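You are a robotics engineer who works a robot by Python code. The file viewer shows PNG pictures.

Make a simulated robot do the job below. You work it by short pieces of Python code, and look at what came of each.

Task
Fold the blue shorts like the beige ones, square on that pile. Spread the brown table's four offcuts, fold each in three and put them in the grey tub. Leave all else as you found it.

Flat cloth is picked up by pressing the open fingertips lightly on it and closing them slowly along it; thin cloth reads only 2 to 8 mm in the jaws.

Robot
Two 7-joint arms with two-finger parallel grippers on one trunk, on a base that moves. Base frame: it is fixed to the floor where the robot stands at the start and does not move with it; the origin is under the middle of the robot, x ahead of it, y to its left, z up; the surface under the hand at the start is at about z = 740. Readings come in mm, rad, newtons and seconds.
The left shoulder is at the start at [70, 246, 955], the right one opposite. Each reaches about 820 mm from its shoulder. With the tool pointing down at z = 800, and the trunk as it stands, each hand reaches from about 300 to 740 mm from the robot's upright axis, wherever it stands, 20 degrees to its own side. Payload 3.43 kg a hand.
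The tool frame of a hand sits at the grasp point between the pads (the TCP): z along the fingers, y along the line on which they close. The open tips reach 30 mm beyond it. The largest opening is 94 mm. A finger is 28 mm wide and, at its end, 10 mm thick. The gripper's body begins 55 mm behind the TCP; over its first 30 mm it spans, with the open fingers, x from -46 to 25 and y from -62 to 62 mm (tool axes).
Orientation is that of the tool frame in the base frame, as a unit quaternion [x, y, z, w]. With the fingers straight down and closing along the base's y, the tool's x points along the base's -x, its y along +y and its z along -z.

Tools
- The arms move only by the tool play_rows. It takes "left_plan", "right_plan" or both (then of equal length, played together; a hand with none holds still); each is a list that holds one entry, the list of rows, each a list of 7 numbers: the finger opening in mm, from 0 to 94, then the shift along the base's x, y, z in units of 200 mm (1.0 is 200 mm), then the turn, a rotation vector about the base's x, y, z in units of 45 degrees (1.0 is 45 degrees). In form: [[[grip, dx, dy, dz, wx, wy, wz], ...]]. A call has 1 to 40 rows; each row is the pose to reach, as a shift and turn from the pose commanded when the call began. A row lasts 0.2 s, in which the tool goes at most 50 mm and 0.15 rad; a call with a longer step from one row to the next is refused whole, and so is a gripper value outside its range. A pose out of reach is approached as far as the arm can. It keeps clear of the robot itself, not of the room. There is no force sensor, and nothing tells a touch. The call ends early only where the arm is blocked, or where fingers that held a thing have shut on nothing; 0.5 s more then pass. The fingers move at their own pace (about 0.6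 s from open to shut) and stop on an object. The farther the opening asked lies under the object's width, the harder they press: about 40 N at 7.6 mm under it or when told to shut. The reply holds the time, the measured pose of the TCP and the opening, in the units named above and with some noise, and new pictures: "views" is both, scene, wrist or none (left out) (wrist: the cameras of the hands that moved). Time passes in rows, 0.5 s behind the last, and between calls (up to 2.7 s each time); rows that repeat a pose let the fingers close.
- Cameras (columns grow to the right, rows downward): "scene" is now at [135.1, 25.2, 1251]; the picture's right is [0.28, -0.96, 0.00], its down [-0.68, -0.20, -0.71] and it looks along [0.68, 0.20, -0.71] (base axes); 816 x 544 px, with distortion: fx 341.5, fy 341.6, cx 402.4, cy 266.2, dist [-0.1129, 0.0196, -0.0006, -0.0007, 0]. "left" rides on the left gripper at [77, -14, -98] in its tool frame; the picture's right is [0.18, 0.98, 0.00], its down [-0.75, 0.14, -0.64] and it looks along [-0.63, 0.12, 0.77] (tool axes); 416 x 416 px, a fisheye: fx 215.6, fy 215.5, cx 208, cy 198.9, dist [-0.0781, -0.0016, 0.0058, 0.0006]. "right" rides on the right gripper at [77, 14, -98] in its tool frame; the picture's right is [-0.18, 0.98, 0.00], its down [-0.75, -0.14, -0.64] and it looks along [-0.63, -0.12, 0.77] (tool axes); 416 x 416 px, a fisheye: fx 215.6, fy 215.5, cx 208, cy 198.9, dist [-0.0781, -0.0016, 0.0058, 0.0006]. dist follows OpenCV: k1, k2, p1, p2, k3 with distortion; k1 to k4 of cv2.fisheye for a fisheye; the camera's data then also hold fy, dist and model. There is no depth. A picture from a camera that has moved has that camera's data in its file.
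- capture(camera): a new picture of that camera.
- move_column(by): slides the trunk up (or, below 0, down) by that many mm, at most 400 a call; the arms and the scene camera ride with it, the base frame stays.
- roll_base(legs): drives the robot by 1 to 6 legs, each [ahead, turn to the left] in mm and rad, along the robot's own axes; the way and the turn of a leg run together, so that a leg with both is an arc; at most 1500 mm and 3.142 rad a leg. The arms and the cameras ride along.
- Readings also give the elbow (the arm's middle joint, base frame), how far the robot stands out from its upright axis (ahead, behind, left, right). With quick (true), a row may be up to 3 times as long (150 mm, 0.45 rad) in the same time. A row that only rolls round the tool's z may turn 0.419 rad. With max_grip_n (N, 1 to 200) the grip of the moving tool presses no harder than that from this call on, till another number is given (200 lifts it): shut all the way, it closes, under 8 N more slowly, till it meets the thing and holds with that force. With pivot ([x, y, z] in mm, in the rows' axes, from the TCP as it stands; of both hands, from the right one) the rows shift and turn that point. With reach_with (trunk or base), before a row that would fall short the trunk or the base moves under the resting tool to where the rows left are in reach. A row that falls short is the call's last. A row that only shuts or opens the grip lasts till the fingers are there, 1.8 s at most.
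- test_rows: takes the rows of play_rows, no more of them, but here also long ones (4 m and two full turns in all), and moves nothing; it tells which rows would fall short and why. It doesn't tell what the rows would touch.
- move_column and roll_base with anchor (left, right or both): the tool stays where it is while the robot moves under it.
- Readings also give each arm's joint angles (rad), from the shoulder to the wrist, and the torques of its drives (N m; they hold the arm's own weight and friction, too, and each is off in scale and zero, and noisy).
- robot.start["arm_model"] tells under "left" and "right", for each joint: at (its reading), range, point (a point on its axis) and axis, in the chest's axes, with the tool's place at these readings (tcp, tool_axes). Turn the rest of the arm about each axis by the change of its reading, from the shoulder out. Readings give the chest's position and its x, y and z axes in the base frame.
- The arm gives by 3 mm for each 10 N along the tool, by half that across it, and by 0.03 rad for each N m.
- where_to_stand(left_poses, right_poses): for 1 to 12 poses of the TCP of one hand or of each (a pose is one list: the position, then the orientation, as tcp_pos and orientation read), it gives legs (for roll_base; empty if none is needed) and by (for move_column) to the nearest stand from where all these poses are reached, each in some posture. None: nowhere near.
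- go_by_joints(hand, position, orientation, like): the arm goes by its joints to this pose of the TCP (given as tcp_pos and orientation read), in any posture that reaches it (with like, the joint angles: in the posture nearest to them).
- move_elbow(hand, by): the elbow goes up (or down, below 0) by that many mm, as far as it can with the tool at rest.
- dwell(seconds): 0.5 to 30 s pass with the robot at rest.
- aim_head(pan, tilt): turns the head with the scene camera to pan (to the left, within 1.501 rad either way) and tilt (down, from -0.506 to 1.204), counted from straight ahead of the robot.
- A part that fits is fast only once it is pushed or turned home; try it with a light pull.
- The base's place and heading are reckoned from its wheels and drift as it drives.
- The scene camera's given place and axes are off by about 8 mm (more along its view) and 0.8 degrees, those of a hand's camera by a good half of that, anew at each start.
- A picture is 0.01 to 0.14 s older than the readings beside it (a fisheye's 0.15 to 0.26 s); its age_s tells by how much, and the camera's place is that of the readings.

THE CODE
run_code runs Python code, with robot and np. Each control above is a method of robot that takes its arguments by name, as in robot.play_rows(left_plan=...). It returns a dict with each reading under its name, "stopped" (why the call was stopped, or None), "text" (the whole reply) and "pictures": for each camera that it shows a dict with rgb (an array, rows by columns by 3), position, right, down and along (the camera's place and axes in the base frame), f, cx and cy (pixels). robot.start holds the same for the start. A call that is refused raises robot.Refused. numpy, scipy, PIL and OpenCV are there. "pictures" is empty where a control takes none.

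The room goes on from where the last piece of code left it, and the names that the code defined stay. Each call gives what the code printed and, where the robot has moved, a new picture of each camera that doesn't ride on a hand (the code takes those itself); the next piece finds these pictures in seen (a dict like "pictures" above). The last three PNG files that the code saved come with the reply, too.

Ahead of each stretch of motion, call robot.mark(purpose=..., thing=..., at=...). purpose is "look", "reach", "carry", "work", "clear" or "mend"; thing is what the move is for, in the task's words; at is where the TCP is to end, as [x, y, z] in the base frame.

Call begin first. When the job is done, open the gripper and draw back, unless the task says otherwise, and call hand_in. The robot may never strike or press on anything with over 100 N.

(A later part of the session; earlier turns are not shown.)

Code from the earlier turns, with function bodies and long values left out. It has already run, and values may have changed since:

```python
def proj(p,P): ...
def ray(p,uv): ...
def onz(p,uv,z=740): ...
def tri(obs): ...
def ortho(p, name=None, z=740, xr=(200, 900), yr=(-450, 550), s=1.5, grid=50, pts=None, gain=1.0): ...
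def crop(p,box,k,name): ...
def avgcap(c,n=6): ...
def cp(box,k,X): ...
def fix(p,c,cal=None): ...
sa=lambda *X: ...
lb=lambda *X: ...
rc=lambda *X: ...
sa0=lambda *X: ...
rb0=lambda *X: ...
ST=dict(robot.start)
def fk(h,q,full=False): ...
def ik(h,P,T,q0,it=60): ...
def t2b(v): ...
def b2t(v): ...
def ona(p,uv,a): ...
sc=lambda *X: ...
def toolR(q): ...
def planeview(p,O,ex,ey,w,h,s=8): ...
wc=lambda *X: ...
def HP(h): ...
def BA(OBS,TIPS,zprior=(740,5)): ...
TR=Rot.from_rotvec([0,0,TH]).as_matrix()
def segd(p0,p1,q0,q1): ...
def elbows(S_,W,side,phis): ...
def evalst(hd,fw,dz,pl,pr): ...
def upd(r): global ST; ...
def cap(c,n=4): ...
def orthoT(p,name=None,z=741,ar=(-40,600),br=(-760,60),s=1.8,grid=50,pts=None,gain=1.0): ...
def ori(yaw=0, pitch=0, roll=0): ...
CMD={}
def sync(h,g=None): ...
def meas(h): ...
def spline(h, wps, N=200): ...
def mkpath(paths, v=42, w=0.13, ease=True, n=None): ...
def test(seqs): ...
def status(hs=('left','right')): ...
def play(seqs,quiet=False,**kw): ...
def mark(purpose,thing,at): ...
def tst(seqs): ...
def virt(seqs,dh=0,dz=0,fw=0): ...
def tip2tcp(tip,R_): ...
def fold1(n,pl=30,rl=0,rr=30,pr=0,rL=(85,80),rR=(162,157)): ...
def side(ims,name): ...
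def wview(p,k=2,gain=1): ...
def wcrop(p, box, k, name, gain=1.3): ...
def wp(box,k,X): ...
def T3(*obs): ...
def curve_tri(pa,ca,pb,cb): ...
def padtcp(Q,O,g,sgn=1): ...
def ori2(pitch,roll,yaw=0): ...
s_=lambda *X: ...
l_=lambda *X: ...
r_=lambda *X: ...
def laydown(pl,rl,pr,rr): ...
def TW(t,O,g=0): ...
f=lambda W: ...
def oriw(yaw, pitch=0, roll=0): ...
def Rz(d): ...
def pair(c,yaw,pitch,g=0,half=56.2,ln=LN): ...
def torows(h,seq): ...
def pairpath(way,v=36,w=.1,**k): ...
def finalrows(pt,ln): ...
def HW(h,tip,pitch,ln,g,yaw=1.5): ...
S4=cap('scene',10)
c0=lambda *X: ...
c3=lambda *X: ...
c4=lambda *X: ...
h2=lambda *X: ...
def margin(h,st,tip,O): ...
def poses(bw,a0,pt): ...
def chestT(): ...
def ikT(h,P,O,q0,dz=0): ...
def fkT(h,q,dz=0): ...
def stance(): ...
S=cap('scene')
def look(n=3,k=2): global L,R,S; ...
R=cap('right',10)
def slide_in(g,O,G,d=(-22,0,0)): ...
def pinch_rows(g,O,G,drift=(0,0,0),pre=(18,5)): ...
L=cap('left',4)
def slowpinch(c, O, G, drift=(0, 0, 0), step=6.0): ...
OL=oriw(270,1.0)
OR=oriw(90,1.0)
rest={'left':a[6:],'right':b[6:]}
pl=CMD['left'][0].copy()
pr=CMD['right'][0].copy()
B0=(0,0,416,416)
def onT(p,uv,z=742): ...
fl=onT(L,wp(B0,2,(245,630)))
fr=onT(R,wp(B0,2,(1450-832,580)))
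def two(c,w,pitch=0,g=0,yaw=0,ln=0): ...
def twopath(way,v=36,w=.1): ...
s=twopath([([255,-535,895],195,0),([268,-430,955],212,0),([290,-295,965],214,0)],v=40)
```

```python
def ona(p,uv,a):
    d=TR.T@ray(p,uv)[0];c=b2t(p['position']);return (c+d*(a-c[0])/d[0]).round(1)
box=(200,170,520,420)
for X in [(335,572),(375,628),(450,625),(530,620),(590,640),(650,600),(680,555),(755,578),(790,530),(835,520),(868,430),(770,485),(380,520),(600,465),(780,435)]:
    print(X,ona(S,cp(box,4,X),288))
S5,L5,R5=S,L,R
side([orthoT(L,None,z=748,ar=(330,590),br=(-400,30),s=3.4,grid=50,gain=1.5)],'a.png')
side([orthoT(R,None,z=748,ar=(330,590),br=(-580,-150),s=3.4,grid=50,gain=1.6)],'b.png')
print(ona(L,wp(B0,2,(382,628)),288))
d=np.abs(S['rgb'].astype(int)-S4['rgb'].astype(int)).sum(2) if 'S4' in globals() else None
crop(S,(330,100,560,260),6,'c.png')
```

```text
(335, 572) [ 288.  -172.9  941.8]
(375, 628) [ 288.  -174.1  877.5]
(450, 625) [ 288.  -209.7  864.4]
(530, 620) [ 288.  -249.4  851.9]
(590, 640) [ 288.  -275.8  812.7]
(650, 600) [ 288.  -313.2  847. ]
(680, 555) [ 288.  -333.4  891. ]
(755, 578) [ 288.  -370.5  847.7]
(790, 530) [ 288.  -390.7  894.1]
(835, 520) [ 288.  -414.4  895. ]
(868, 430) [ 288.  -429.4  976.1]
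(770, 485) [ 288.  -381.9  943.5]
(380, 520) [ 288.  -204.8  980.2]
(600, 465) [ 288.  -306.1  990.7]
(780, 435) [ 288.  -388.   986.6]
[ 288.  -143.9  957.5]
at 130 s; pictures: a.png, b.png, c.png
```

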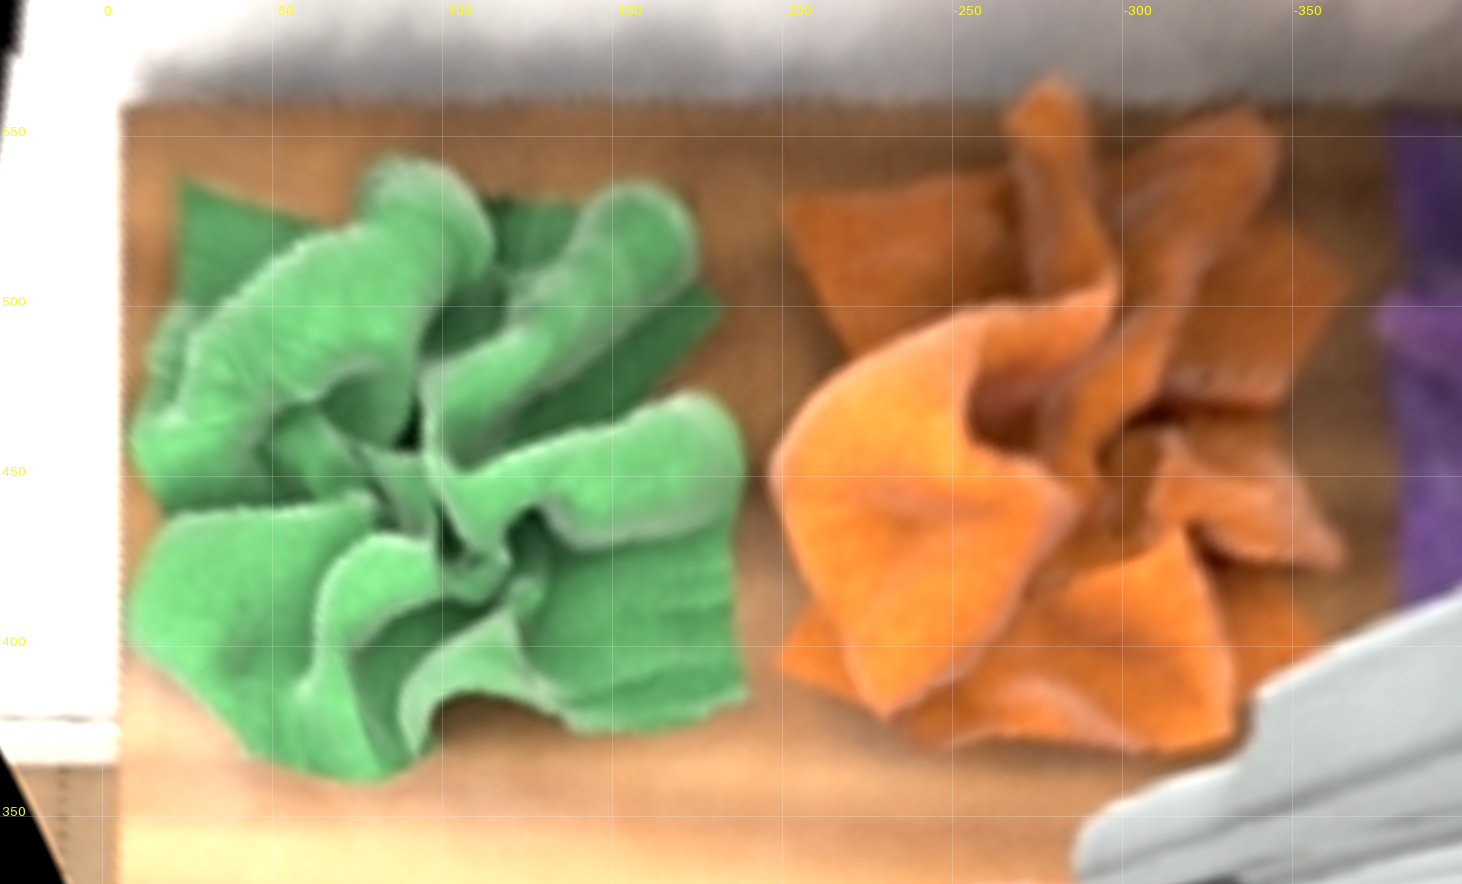

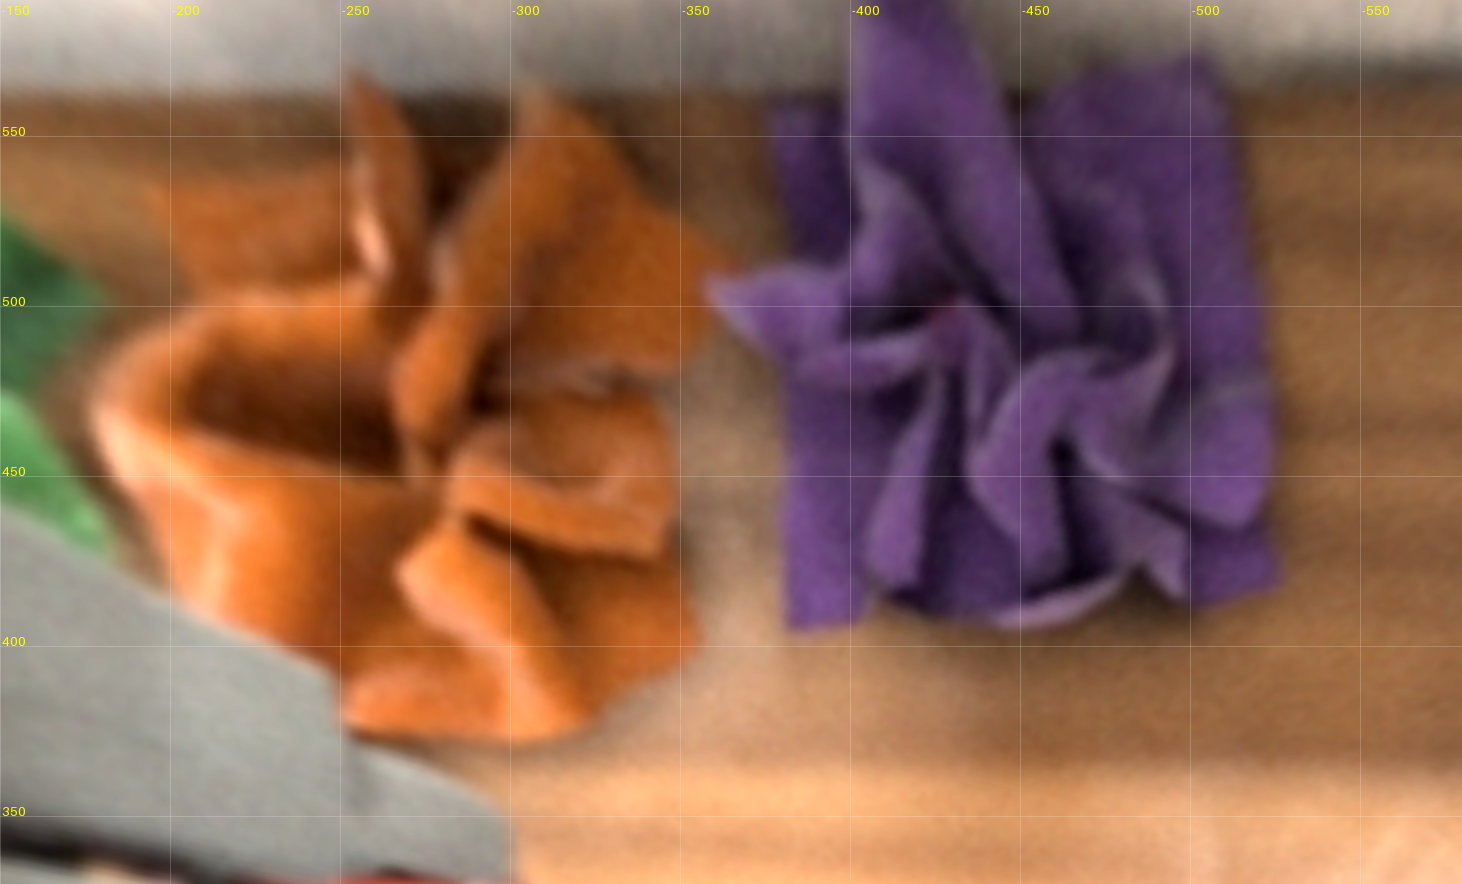

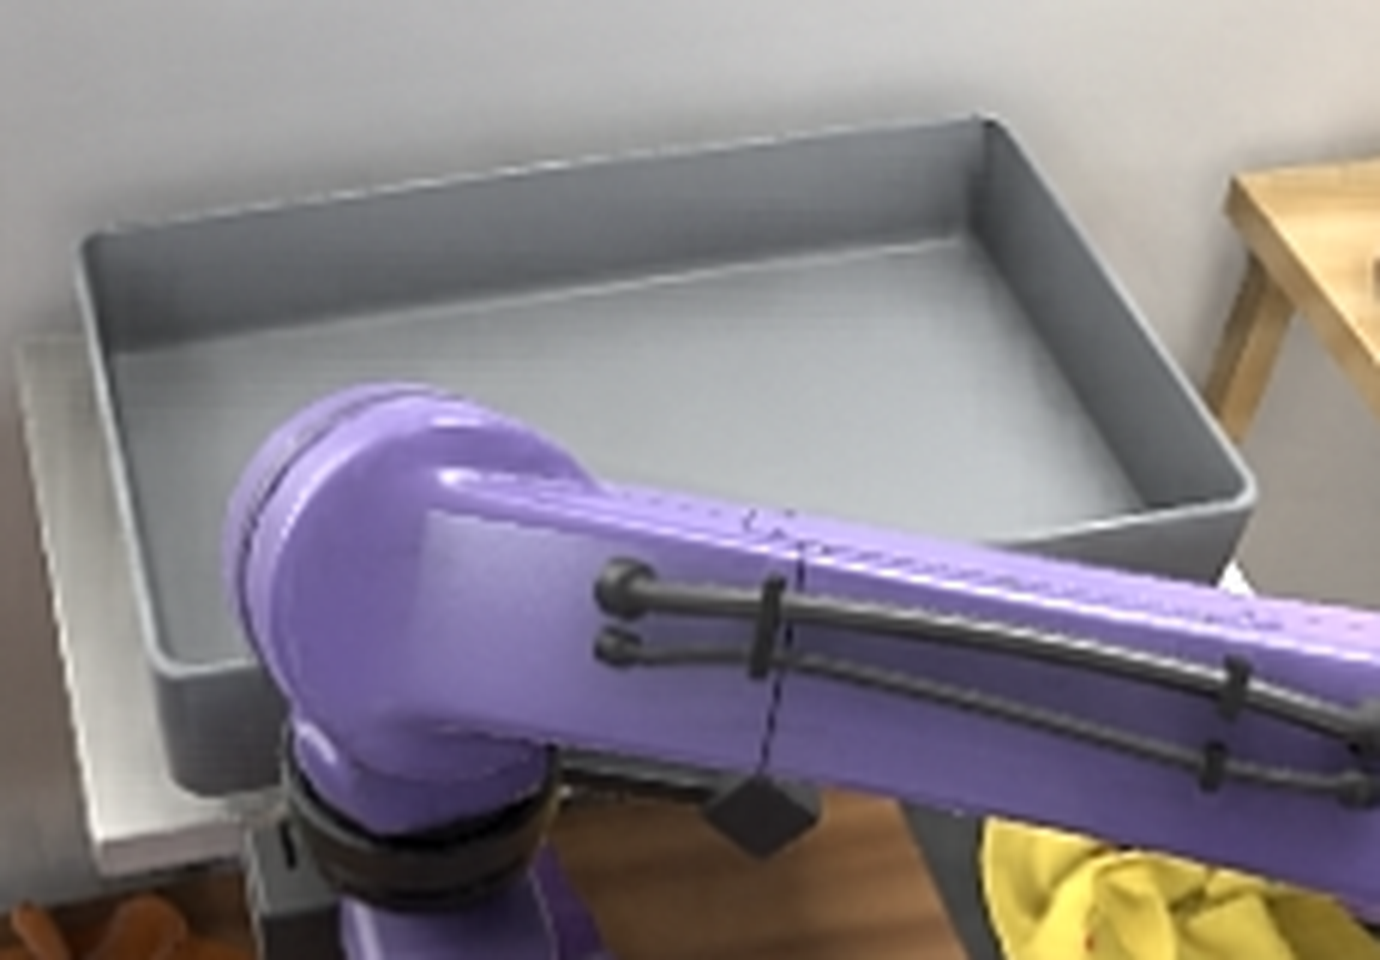

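```python
print(ST['text'] if 'text' in ST else ST.keys())
def fb(b,z,roll,g,an=70,af=245):
    # hands one behind the other, closing along b: left far, right near
    return TW([af,b,z],oriw(180,0,roll),g),TW([an,b,z],oriw(0,0,roll),g)
def seqof(P): return {'left':[p[0] for p in P],'right':[p[1] for p in P]}
def plan(cb=-305,an=70,af=245):
    P=[two([235,cb+12,825],214),two([118,cb+12,775],214),two([140,cb+12,741],214),two([78,cb+12,741],214,0,94),two([78,cb+12,790],214,0,94)]
    P+=[(TW([170,cb+125,800],oriw(225),40),TW([70,cb-10,800],oriw(45),40))]
    for b,z,r in [(113,790,0),(113,741,0),(60,790,20),(0,755,47),(-55,755,47),(-70,800,20),(-113,780,0),(-113,741,0),(-60,790,-20),(0,760,-47),(55,760,-40),(0,800,0),(0,741,0),(0,850,0)]:
        P.append(fb(cb+b,z,r,30,an,af))
    return seqof(P)
for dh in [0,6,10,14]:
    print(dh,tst(virt(plan(),dh))[:700],'\n')
```

```text
clock: 0.0
left_tcp_pos: [389.1, 256.5, 923.3]
left_orientation: [0.0, 1.0, 0.0, 0.0]
left_grip_width: 94.0
left_joint angles: [2.831, 1.026, 0.682, 2.131, 1.573, 1.873, -2.918]
left_joint torques: [9.62, -5.37, 5.95, -4.11, -0.01, 0.04, 0.01]
left_elbow: [143.0, 484.0, 1106.0]
right_tcp_pos: [348.1, -84.5, 943.6]
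right_orientation: [-0.001, 1.0, 0.0, 0.001]
right_grip_width: 94.0
right_joint angles: [2.625, 0.599, 1.096, 2.086, -0.232, -1.676, 1.702]
right_joint torques: [11.29, -0.92, 3.92, -4.67, -0.03, 0.05, -0.07]
right_elbow: [207.0, -388.0, 1169.0]
trunk travel left (down, up): [-535.0, 305.0]
robot x, y, heading: [-0.6, -0.7, 0.001]
stands out: [440.0, 270.0, 560.0, 460.0]
chest position: [0.1, 0.1, 954.9]
chest axes: [[1.0, 0.0, -0.0001], [0.0, 1.0, -0.0001], [0.0001, 0.0001, 1.0]]
head pan, tilt: [0.286, 0.787]
0 right hand would fall short: row 16, 17, 18 (row 16: the arm would meet the robot's body; short by 33.0 mm and 0.209 rad; another posture of the arm reaches the last pose; with reach_with the robot looks for a place from which the rows are in reach) 

6 left hand would fall short: row 11 (row 11: the arm would meet the robot's body; short by 16.0 mm and 0.0 rad; the last pose is in reach with the trunk moved by -350.0 mm; with reach_with the robot looks for a place from which the rows are in reach)
right hand would fall short: row 16, 17, 18 (row 16: the arm would meet the robot's body; short by 20.0 mm and 0.122 rad; another posture of the arm reaches the last pose; with reach_with the robot looks for a place from which the rows are in reach) 

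10 left hand would fall short: row 11, 12 (row 11: the arm would meet the robot's body; short by 40.0 mm and 0.0 rad; the last pose is in reach with the trunk moved by -350.0 mm; with reach_with the robot looks for a place from which the rows are in reach)
right hand would fall short: row 16, 17, 18 (row 16: the arm would meet the robot's body; short by 13.0 mm and 0.07 rad; another posture of the arm reaches the last pose; with reach_with the robot looks for a place from which the rows are in reach) 

14 left hand would fall short: row 10, 11, 12 (row 10: the arm would meet the robot's body; short by 4.0 mm and 0.017 rad; the last pose is in reach with the trunk moved by -400.0 mm; with reach_with the robot looks for a place from which the rows are in reach)
right hand would fall short: row 16, 17 (row 16: the arm would meet the robot's body; short by 4.0 mm and 0.017 rad; another posture of the arm reaches the last pose; with reach_with the robot looks for a place from which the rows are in reach)
at 130 s; pictures: scene
```

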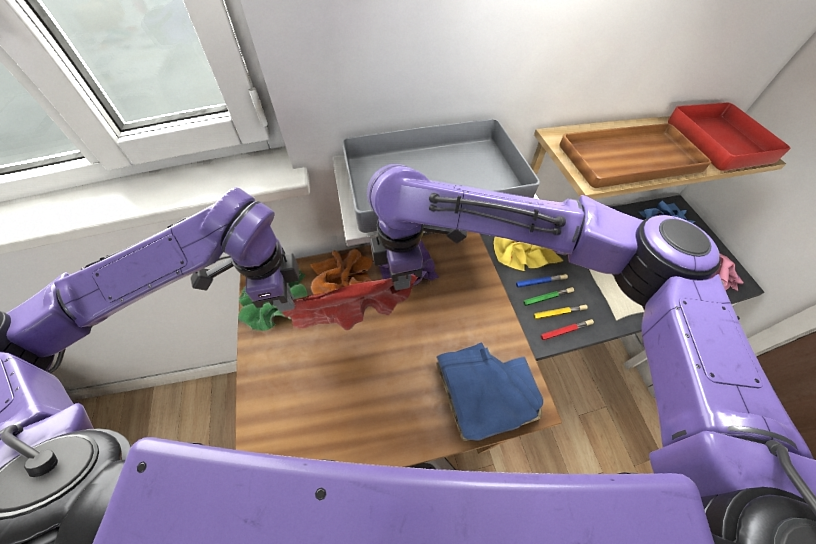

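```python
cb=-300
s=twopath([([272,cb+4,880],212),([235,cb,826],212),([172,cb,788],212),([128,cb,776],212),([140,cb,752],212),([146,cb,740.3],212,1.0)],v=30)
print(len(s['left']),tst(s))
mark('work','red offcut',[146,cb+106,770])
play(s);look()
orthoT(S,'b.png',z=743,ar=(0,400),br=(-500,-80),s=2.6)
```

```text
12 every row is in reach
["left joints allow a turn about the tool's z of: [6.283, -0.873]", "right joints allow a turn about the tool's z of: [3.491, -3.316]"]
left at [ 144.1 -193.8  774.4] err [-1.4  0.2  4.1] rot err [-0.2 -0.2 -0.1] grip 3.3 elbow [ 121.  124. 1073.] q [0.403, 1.054, 1.782, 2.257, 0.126, 1.564, 2.676]
right at [ 143.7 -404.1  773.9] err [-1.8  1.9  3.6] rot err [ 0.  -0.1 -0.1] grip 7.4 elbow [  45. -705. 1076.] q [1.037, 0.4, 1.285, 1.855, -1.784, -1.518, 0.216]
at 133 s; pictures: scene, a.png, b.png
```

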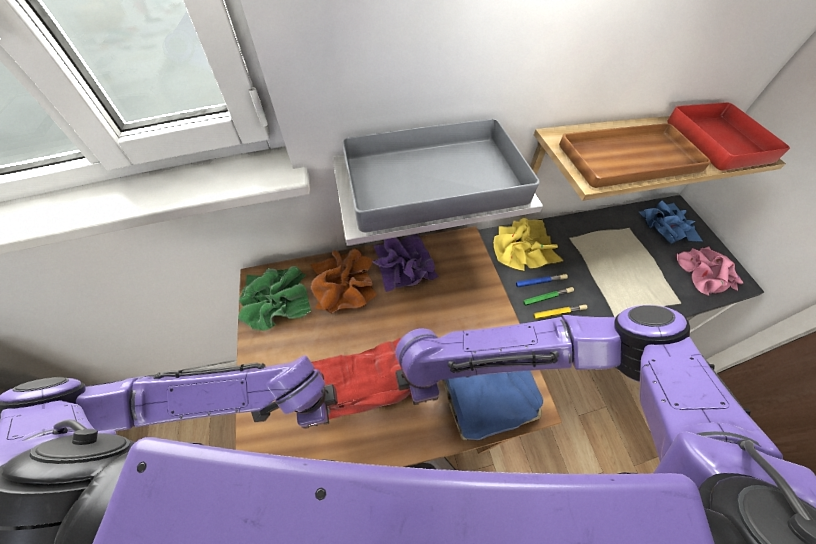

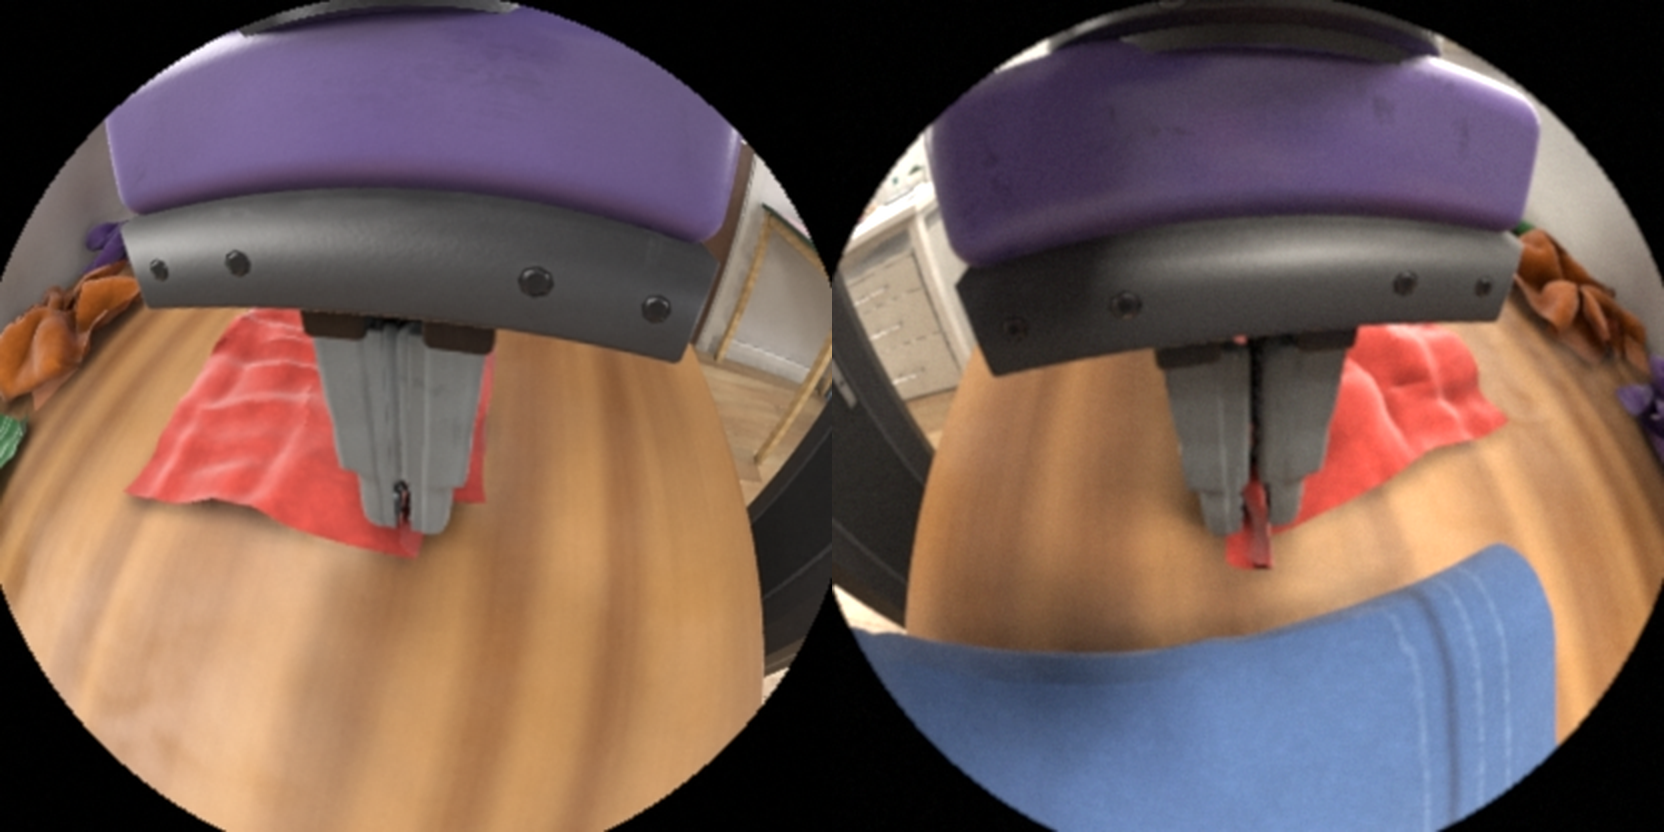

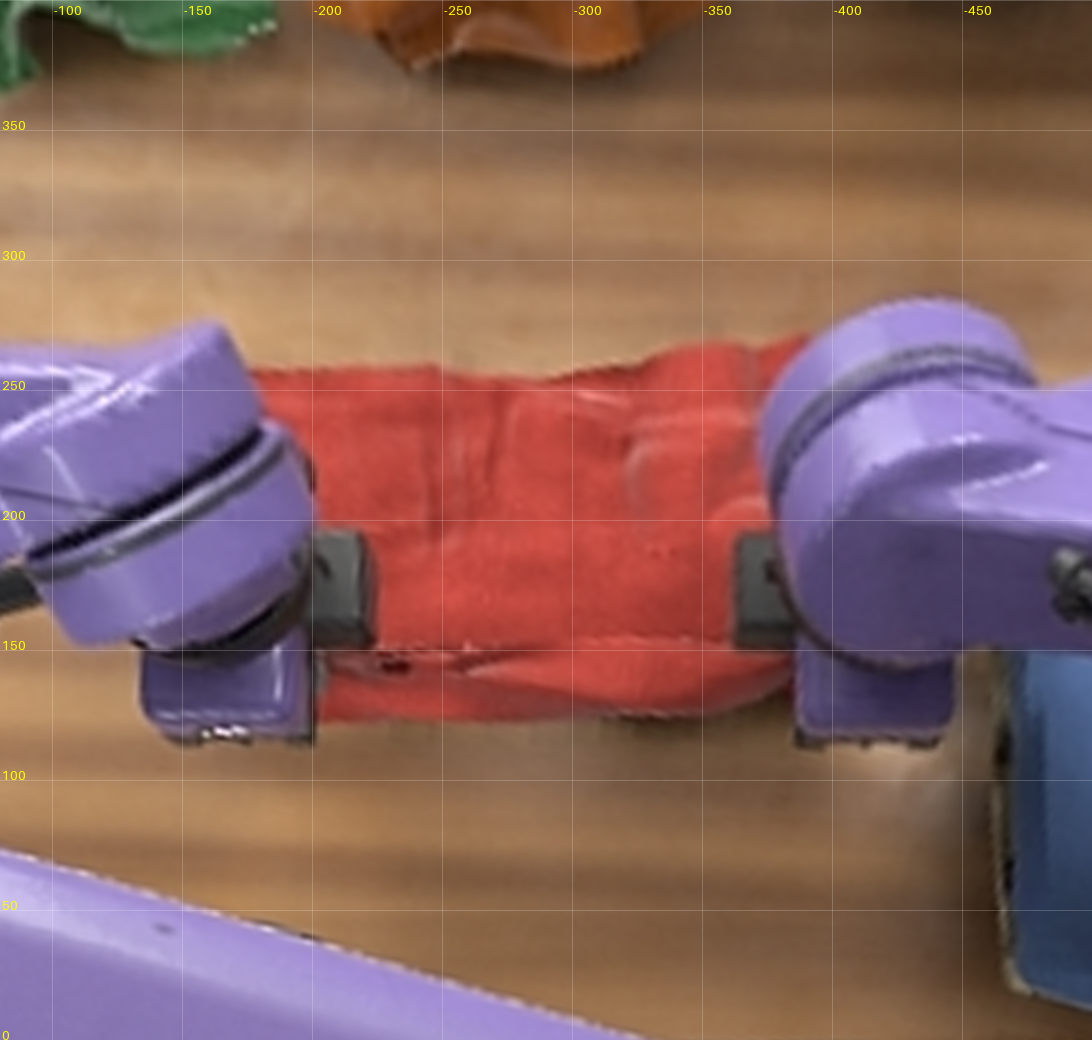

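```python
mark('work','red offcut',[100,cb+106,771])
gs=np.linspace(0,90,10)[1:];gs[0]=13
P=[two([146-g*.5-10*g/90,cb,740.5+g/90*.6],212,1+1.5*min(1,g/40),g) for g in gs]
sq=seqof(P)
play({h:v[:5] for h,v in sq.items()});look()
```

```text
["left joints allow a turn about the tool's z of: [6.283, -0.873]", "right joints allow a turn about the tool's z of: [2.793, -3.491]"]
left at [ 113.  -193.1  772.4] err [-1.1  0.9  1.6] rot err [ 0.   0.1 -0.1] grip 50.3 elbow [ 114.  126. 1068.] q [0.363, 1.054, 1.719, 2.314, -0.009, 1.588, 2.752]
right at [ 112.9 -404.9  773.1] err [-1.2  1.1  2.3] rot err [ 0.   0.1 -0.2] grip 50.3 elbow [  35. -715. 1072.] q [1.018, 0.442, 1.241, 1.962, -1.873, -1.536, 0.314]
at 134 s; pictures: scene, a.png
```

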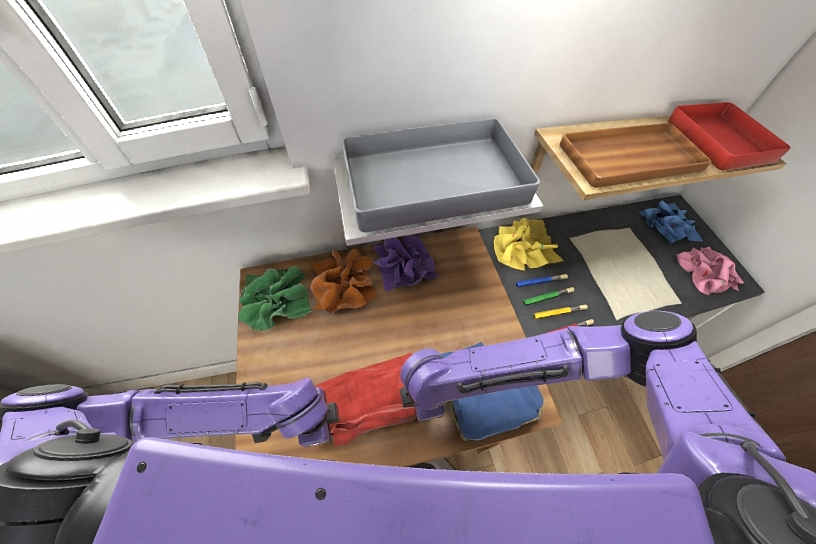

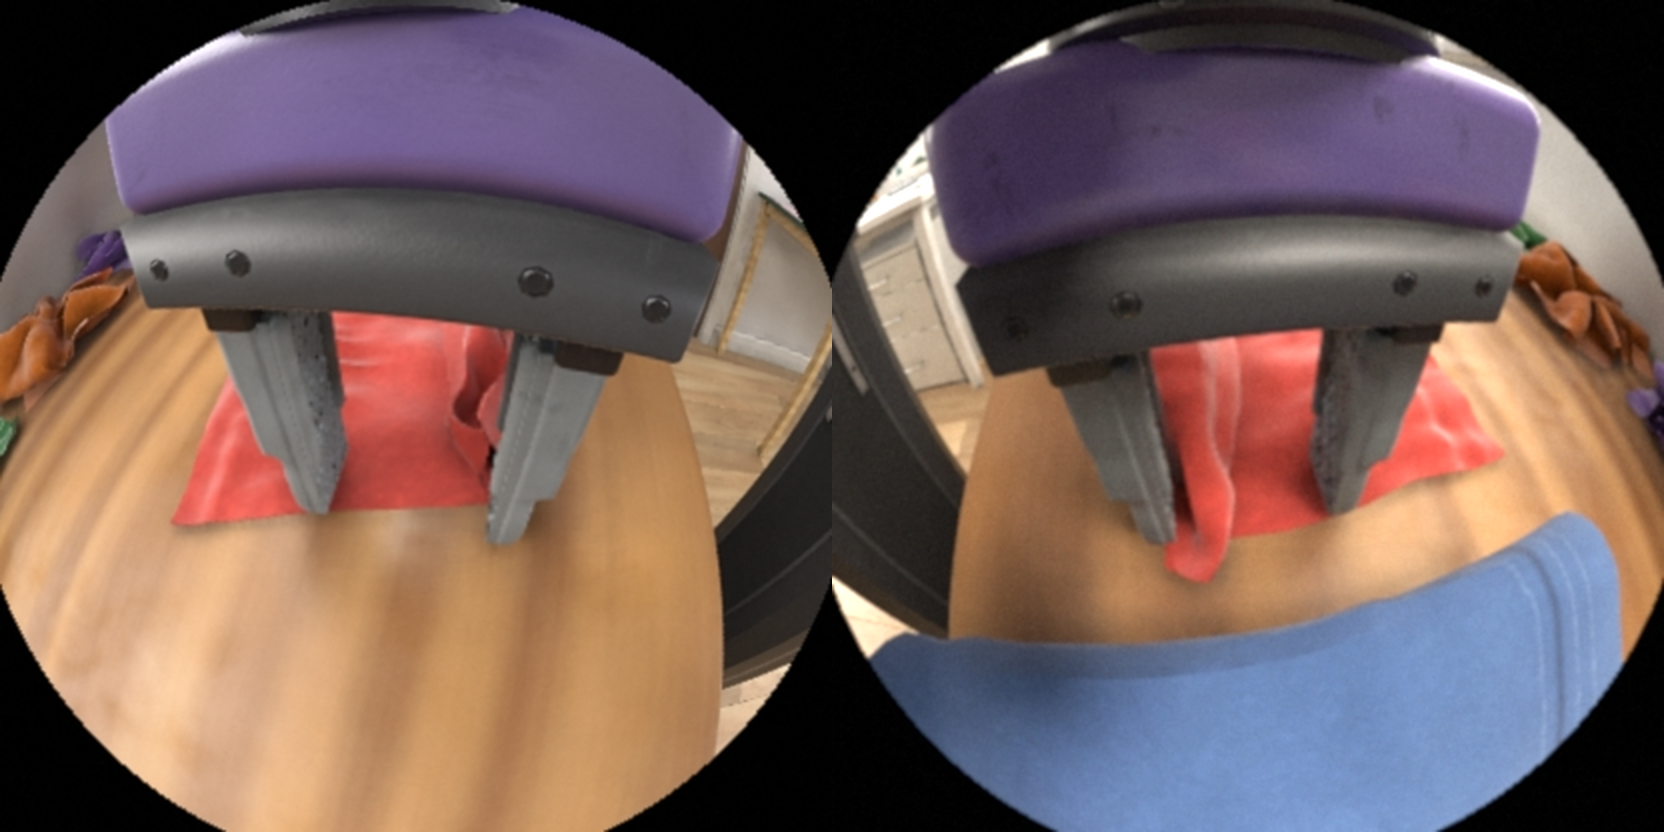

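```python
look(6)
side([wcrop(L,(150,150,290,300),6,None),wcrop(R,(130,150,280,310),6,None,1.2)],'a.png')
orthoT(S,'b.png',z=743,ar=(20,300),br=(-480,-120),s=3.6)
```

```text
at 134 s; pictures: a.png, b.png
```

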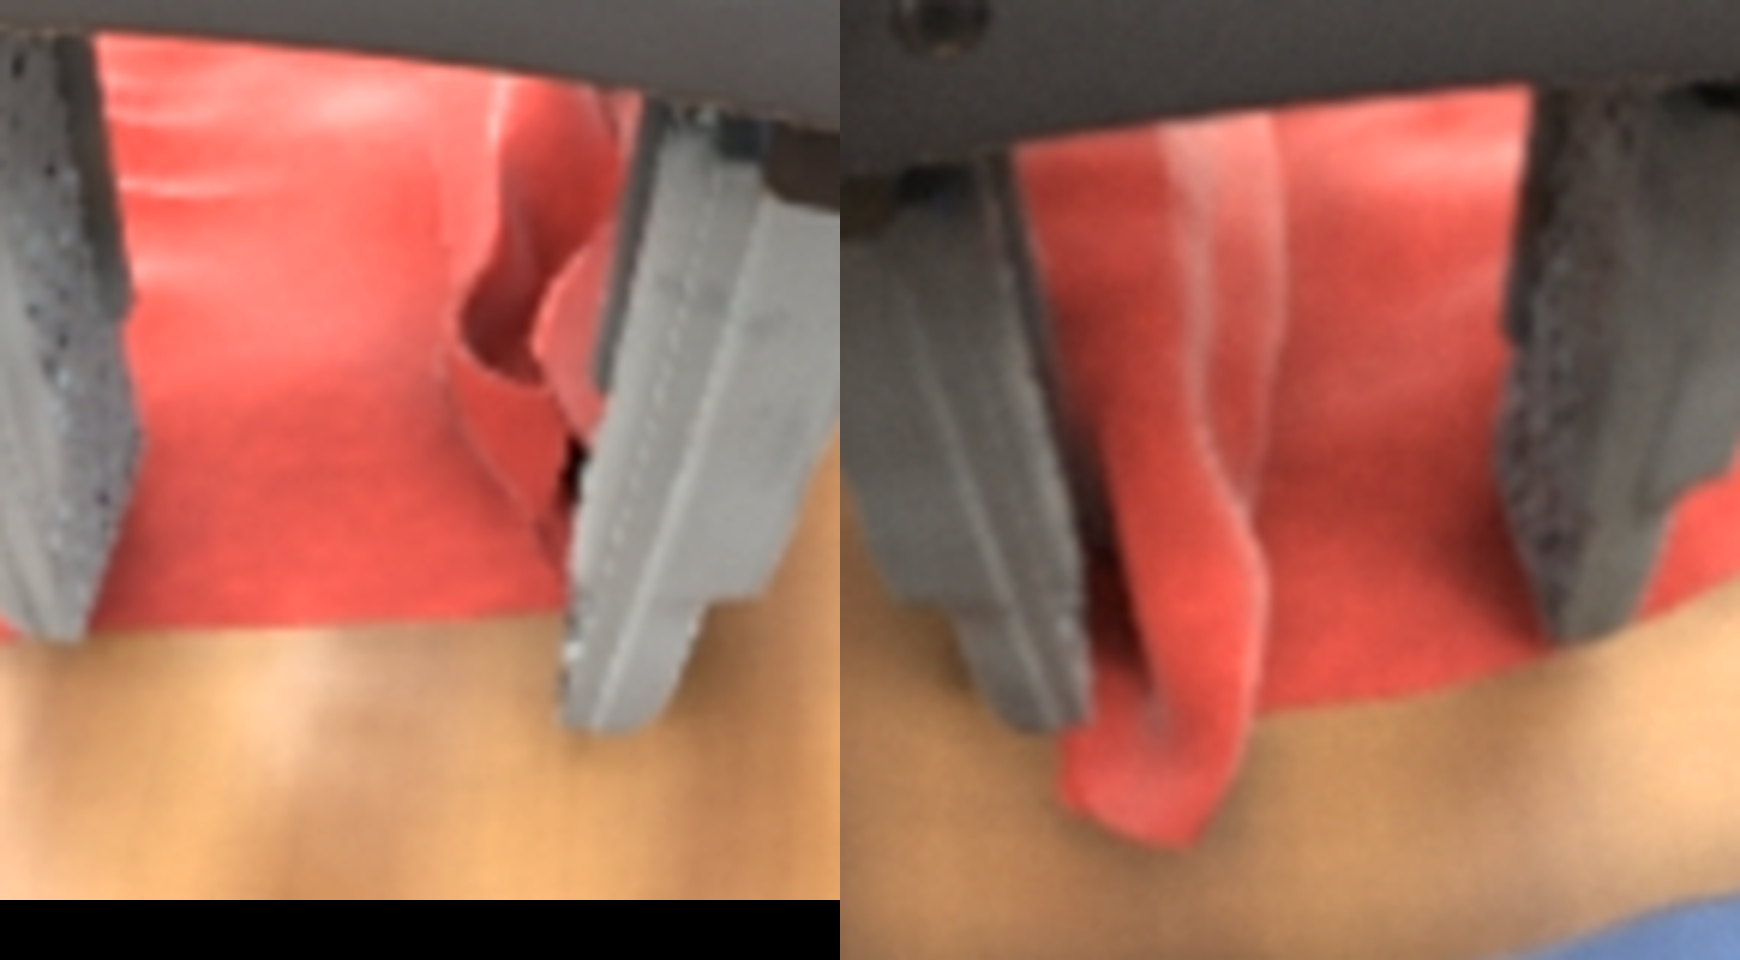

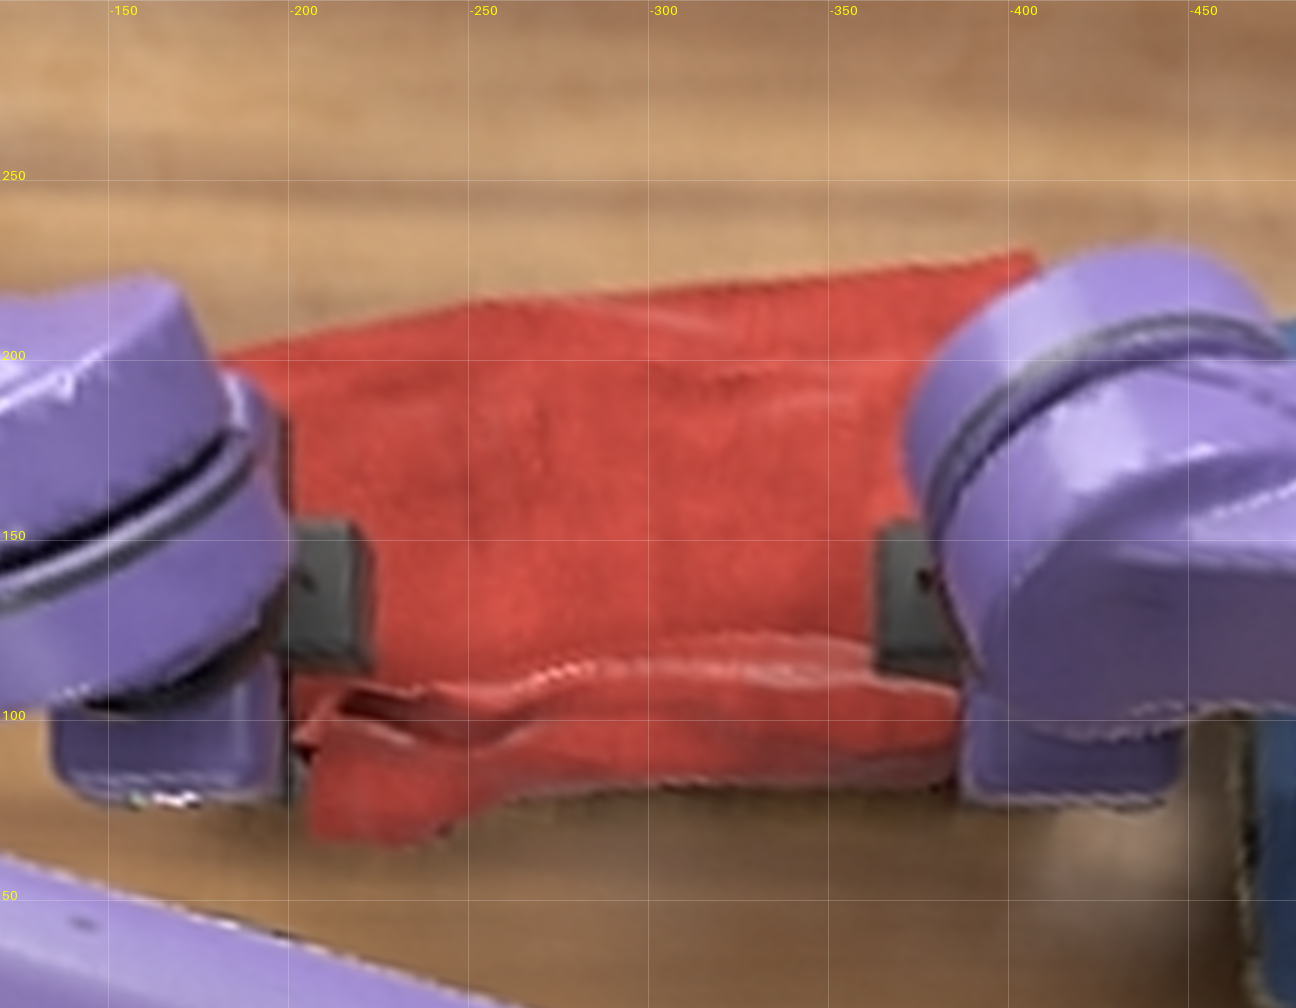

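```python
mark('clear','red offcut',[105,cb+125,830])
s=twopath([([112,cb,760],218,1,56),([108,cb,800],250,0,56)],v=25)
play(s);look()
orthoT(S,'b.png',z=743,ar=(20,300),br=(-480,-120),s=3.6)
```

```text
["left joints allow a turn about the tool's z of: [6.283, -0.698]", "right joints allow a turn about the tool's z of: [2.618, -3.316]"]
left at [ 106.8 -174.3  830.9] err [-1.2  0.7  0.9] rot err [-0.1 -0.4 -0.1] grip 56.2 elbow [ 114.  150. 1109.] q [0.419, 1.211, 1.758, 2.512, 0.103, 1.649, 2.724]
right at [ 106.1 -423.5  831.6] err [-1.9  1.5  1.6] rot err [-0.2 -0.2 -0.1] grip 56.2 elbow [  36. -740. 1106.] q [1.138, 0.532, 1.278, 2.129, -1.681, -1.637, 0.351]
at 136 s; pictures: scene, a.png, b.png
```

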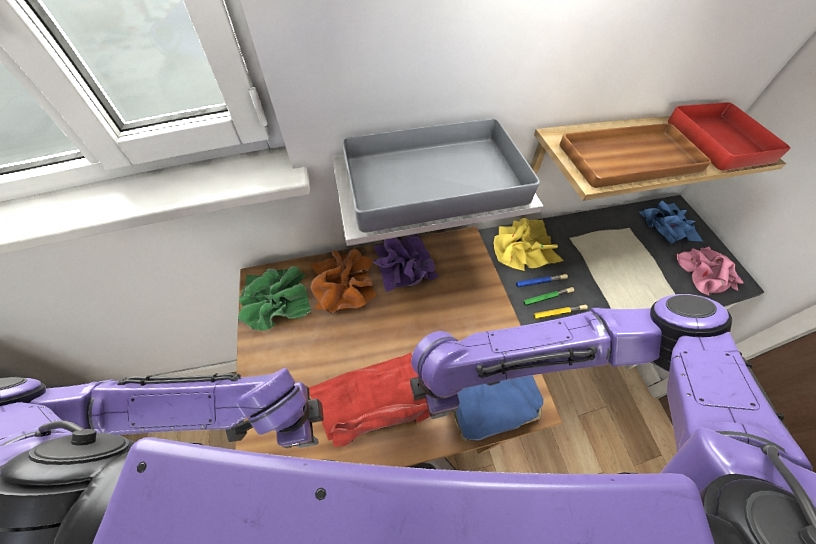

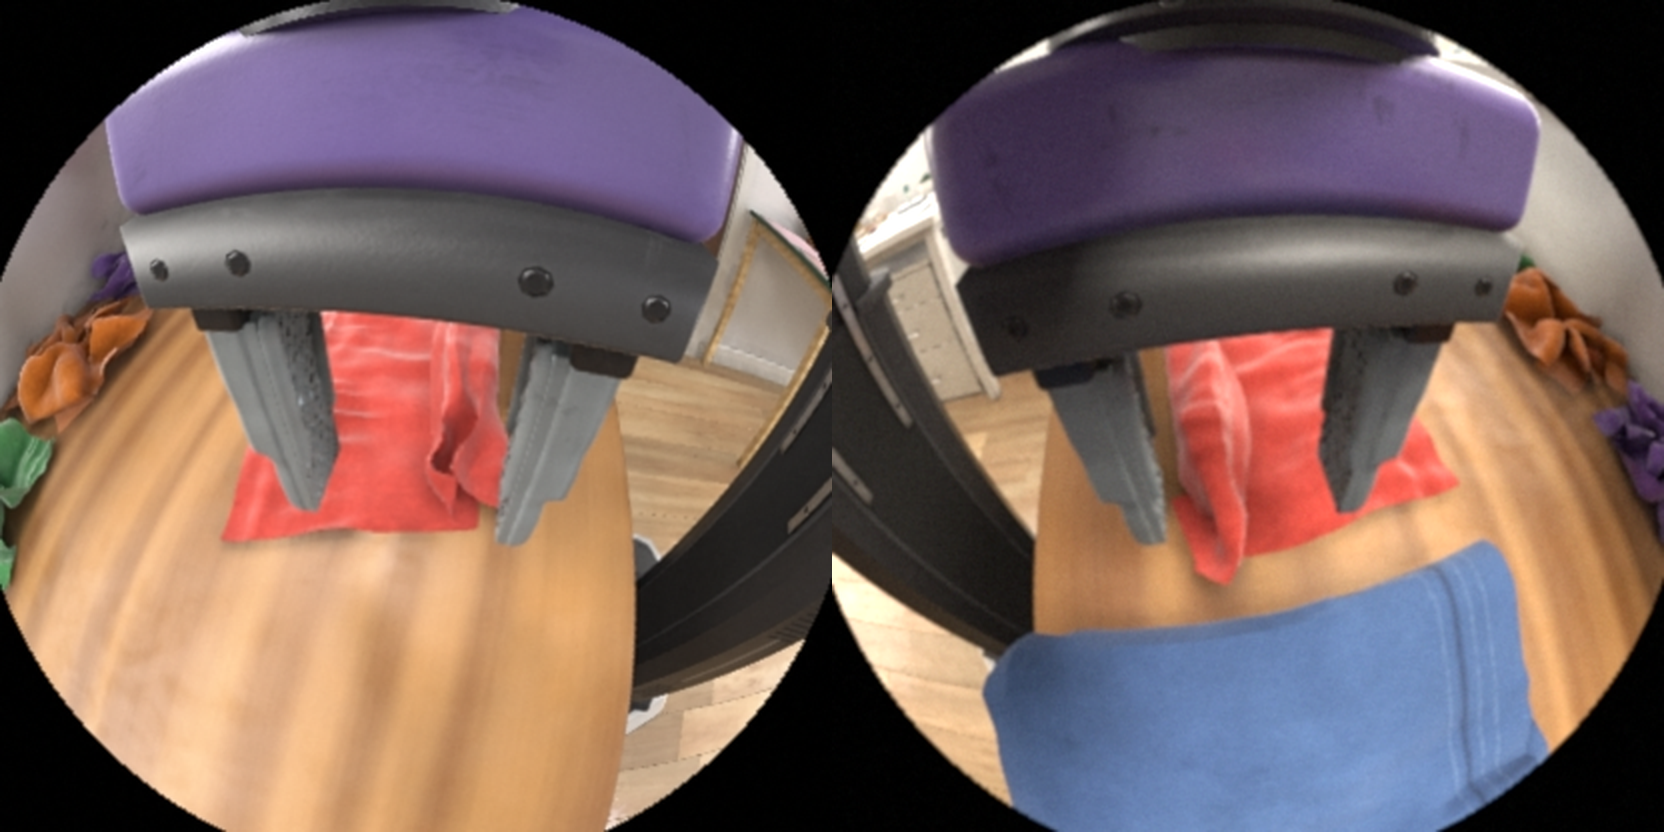

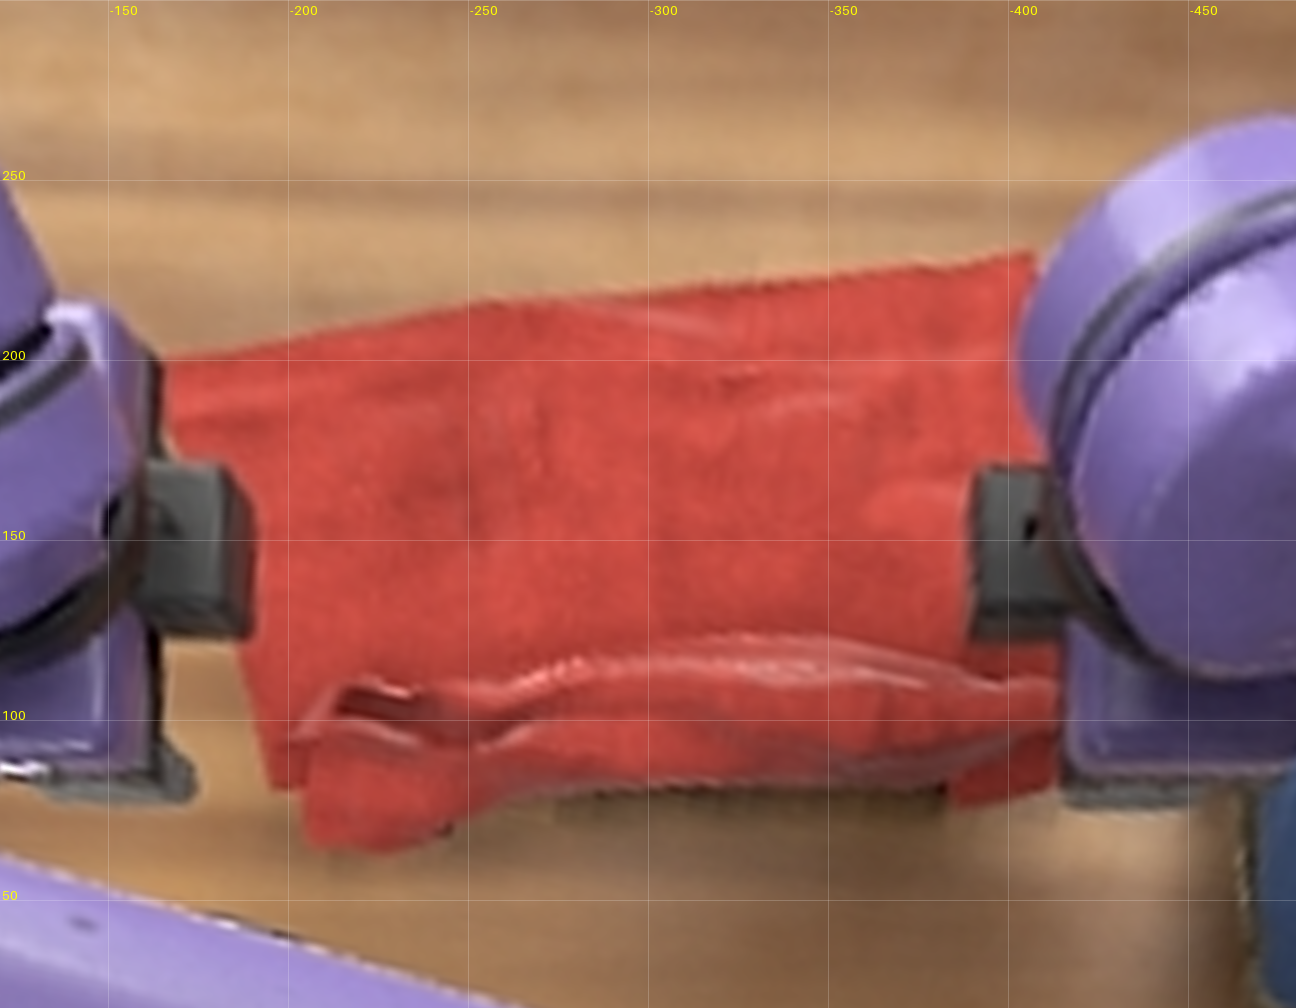

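```python
i1=orthoT(L,None,z=743,ar=(40,160),br=(-290,-170),s=7,grid=10,gain=1.15)
i2=orthoT(R,None,z=743,ar=(40,160),br=(-450,-330),s=7,grid=10,gain=1.15)
side([i1,i2],'a.png')
side([wcrop(L,(190,150,290,290),7,None),wcrop(R,(140,150,240,310),7,None,1.2)],'b.png')
crop(S,(300,380,440,460),11,'c.png')
print(b2t(S['position']),b2t(L['position']),b2t(R['position']))
P=[(TW([96,-220,745],oriw(270),40),TW([102,-399,745],oriw(90),36)),(TW([66,-220,740],oriw(270),94),TW([73,-399,740],oriw(90),94)),(TW([66,-220,790],oriw(270),94),TW([73,-399,790],oriw(90),94)),
(TW([150,-220,800],oriw(225),40),TW([50,-330,800],oriw(45),40))]+[fb(b,z,r,50,35,195) for b,z,r in [(-250,780,0),(-250,741,0),(-335,835,0),(-260,750,-30),(-335,780,0),(-335,741,0),(-270,850,0)]]
print(tst(seqof(P)))
```

```text
[ -36.86500916 -332.83031388 1511.96569968] [  90.51723598 -100.85279189  922.18333129] [  90.91002473 -497.18290126  929.46888041]
right hand would fall short: row 8, 9, 11 (row 8: the arm would meet the robot's body; short by 57.0 mm and 0.244 rad; the last pose is in reach with the trunk moved by -400.0 mm; with reach_with the robot looks for a place from which the rows are in reach)
at 136 s; pictures: scene, a.png, b.png, c.png
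```

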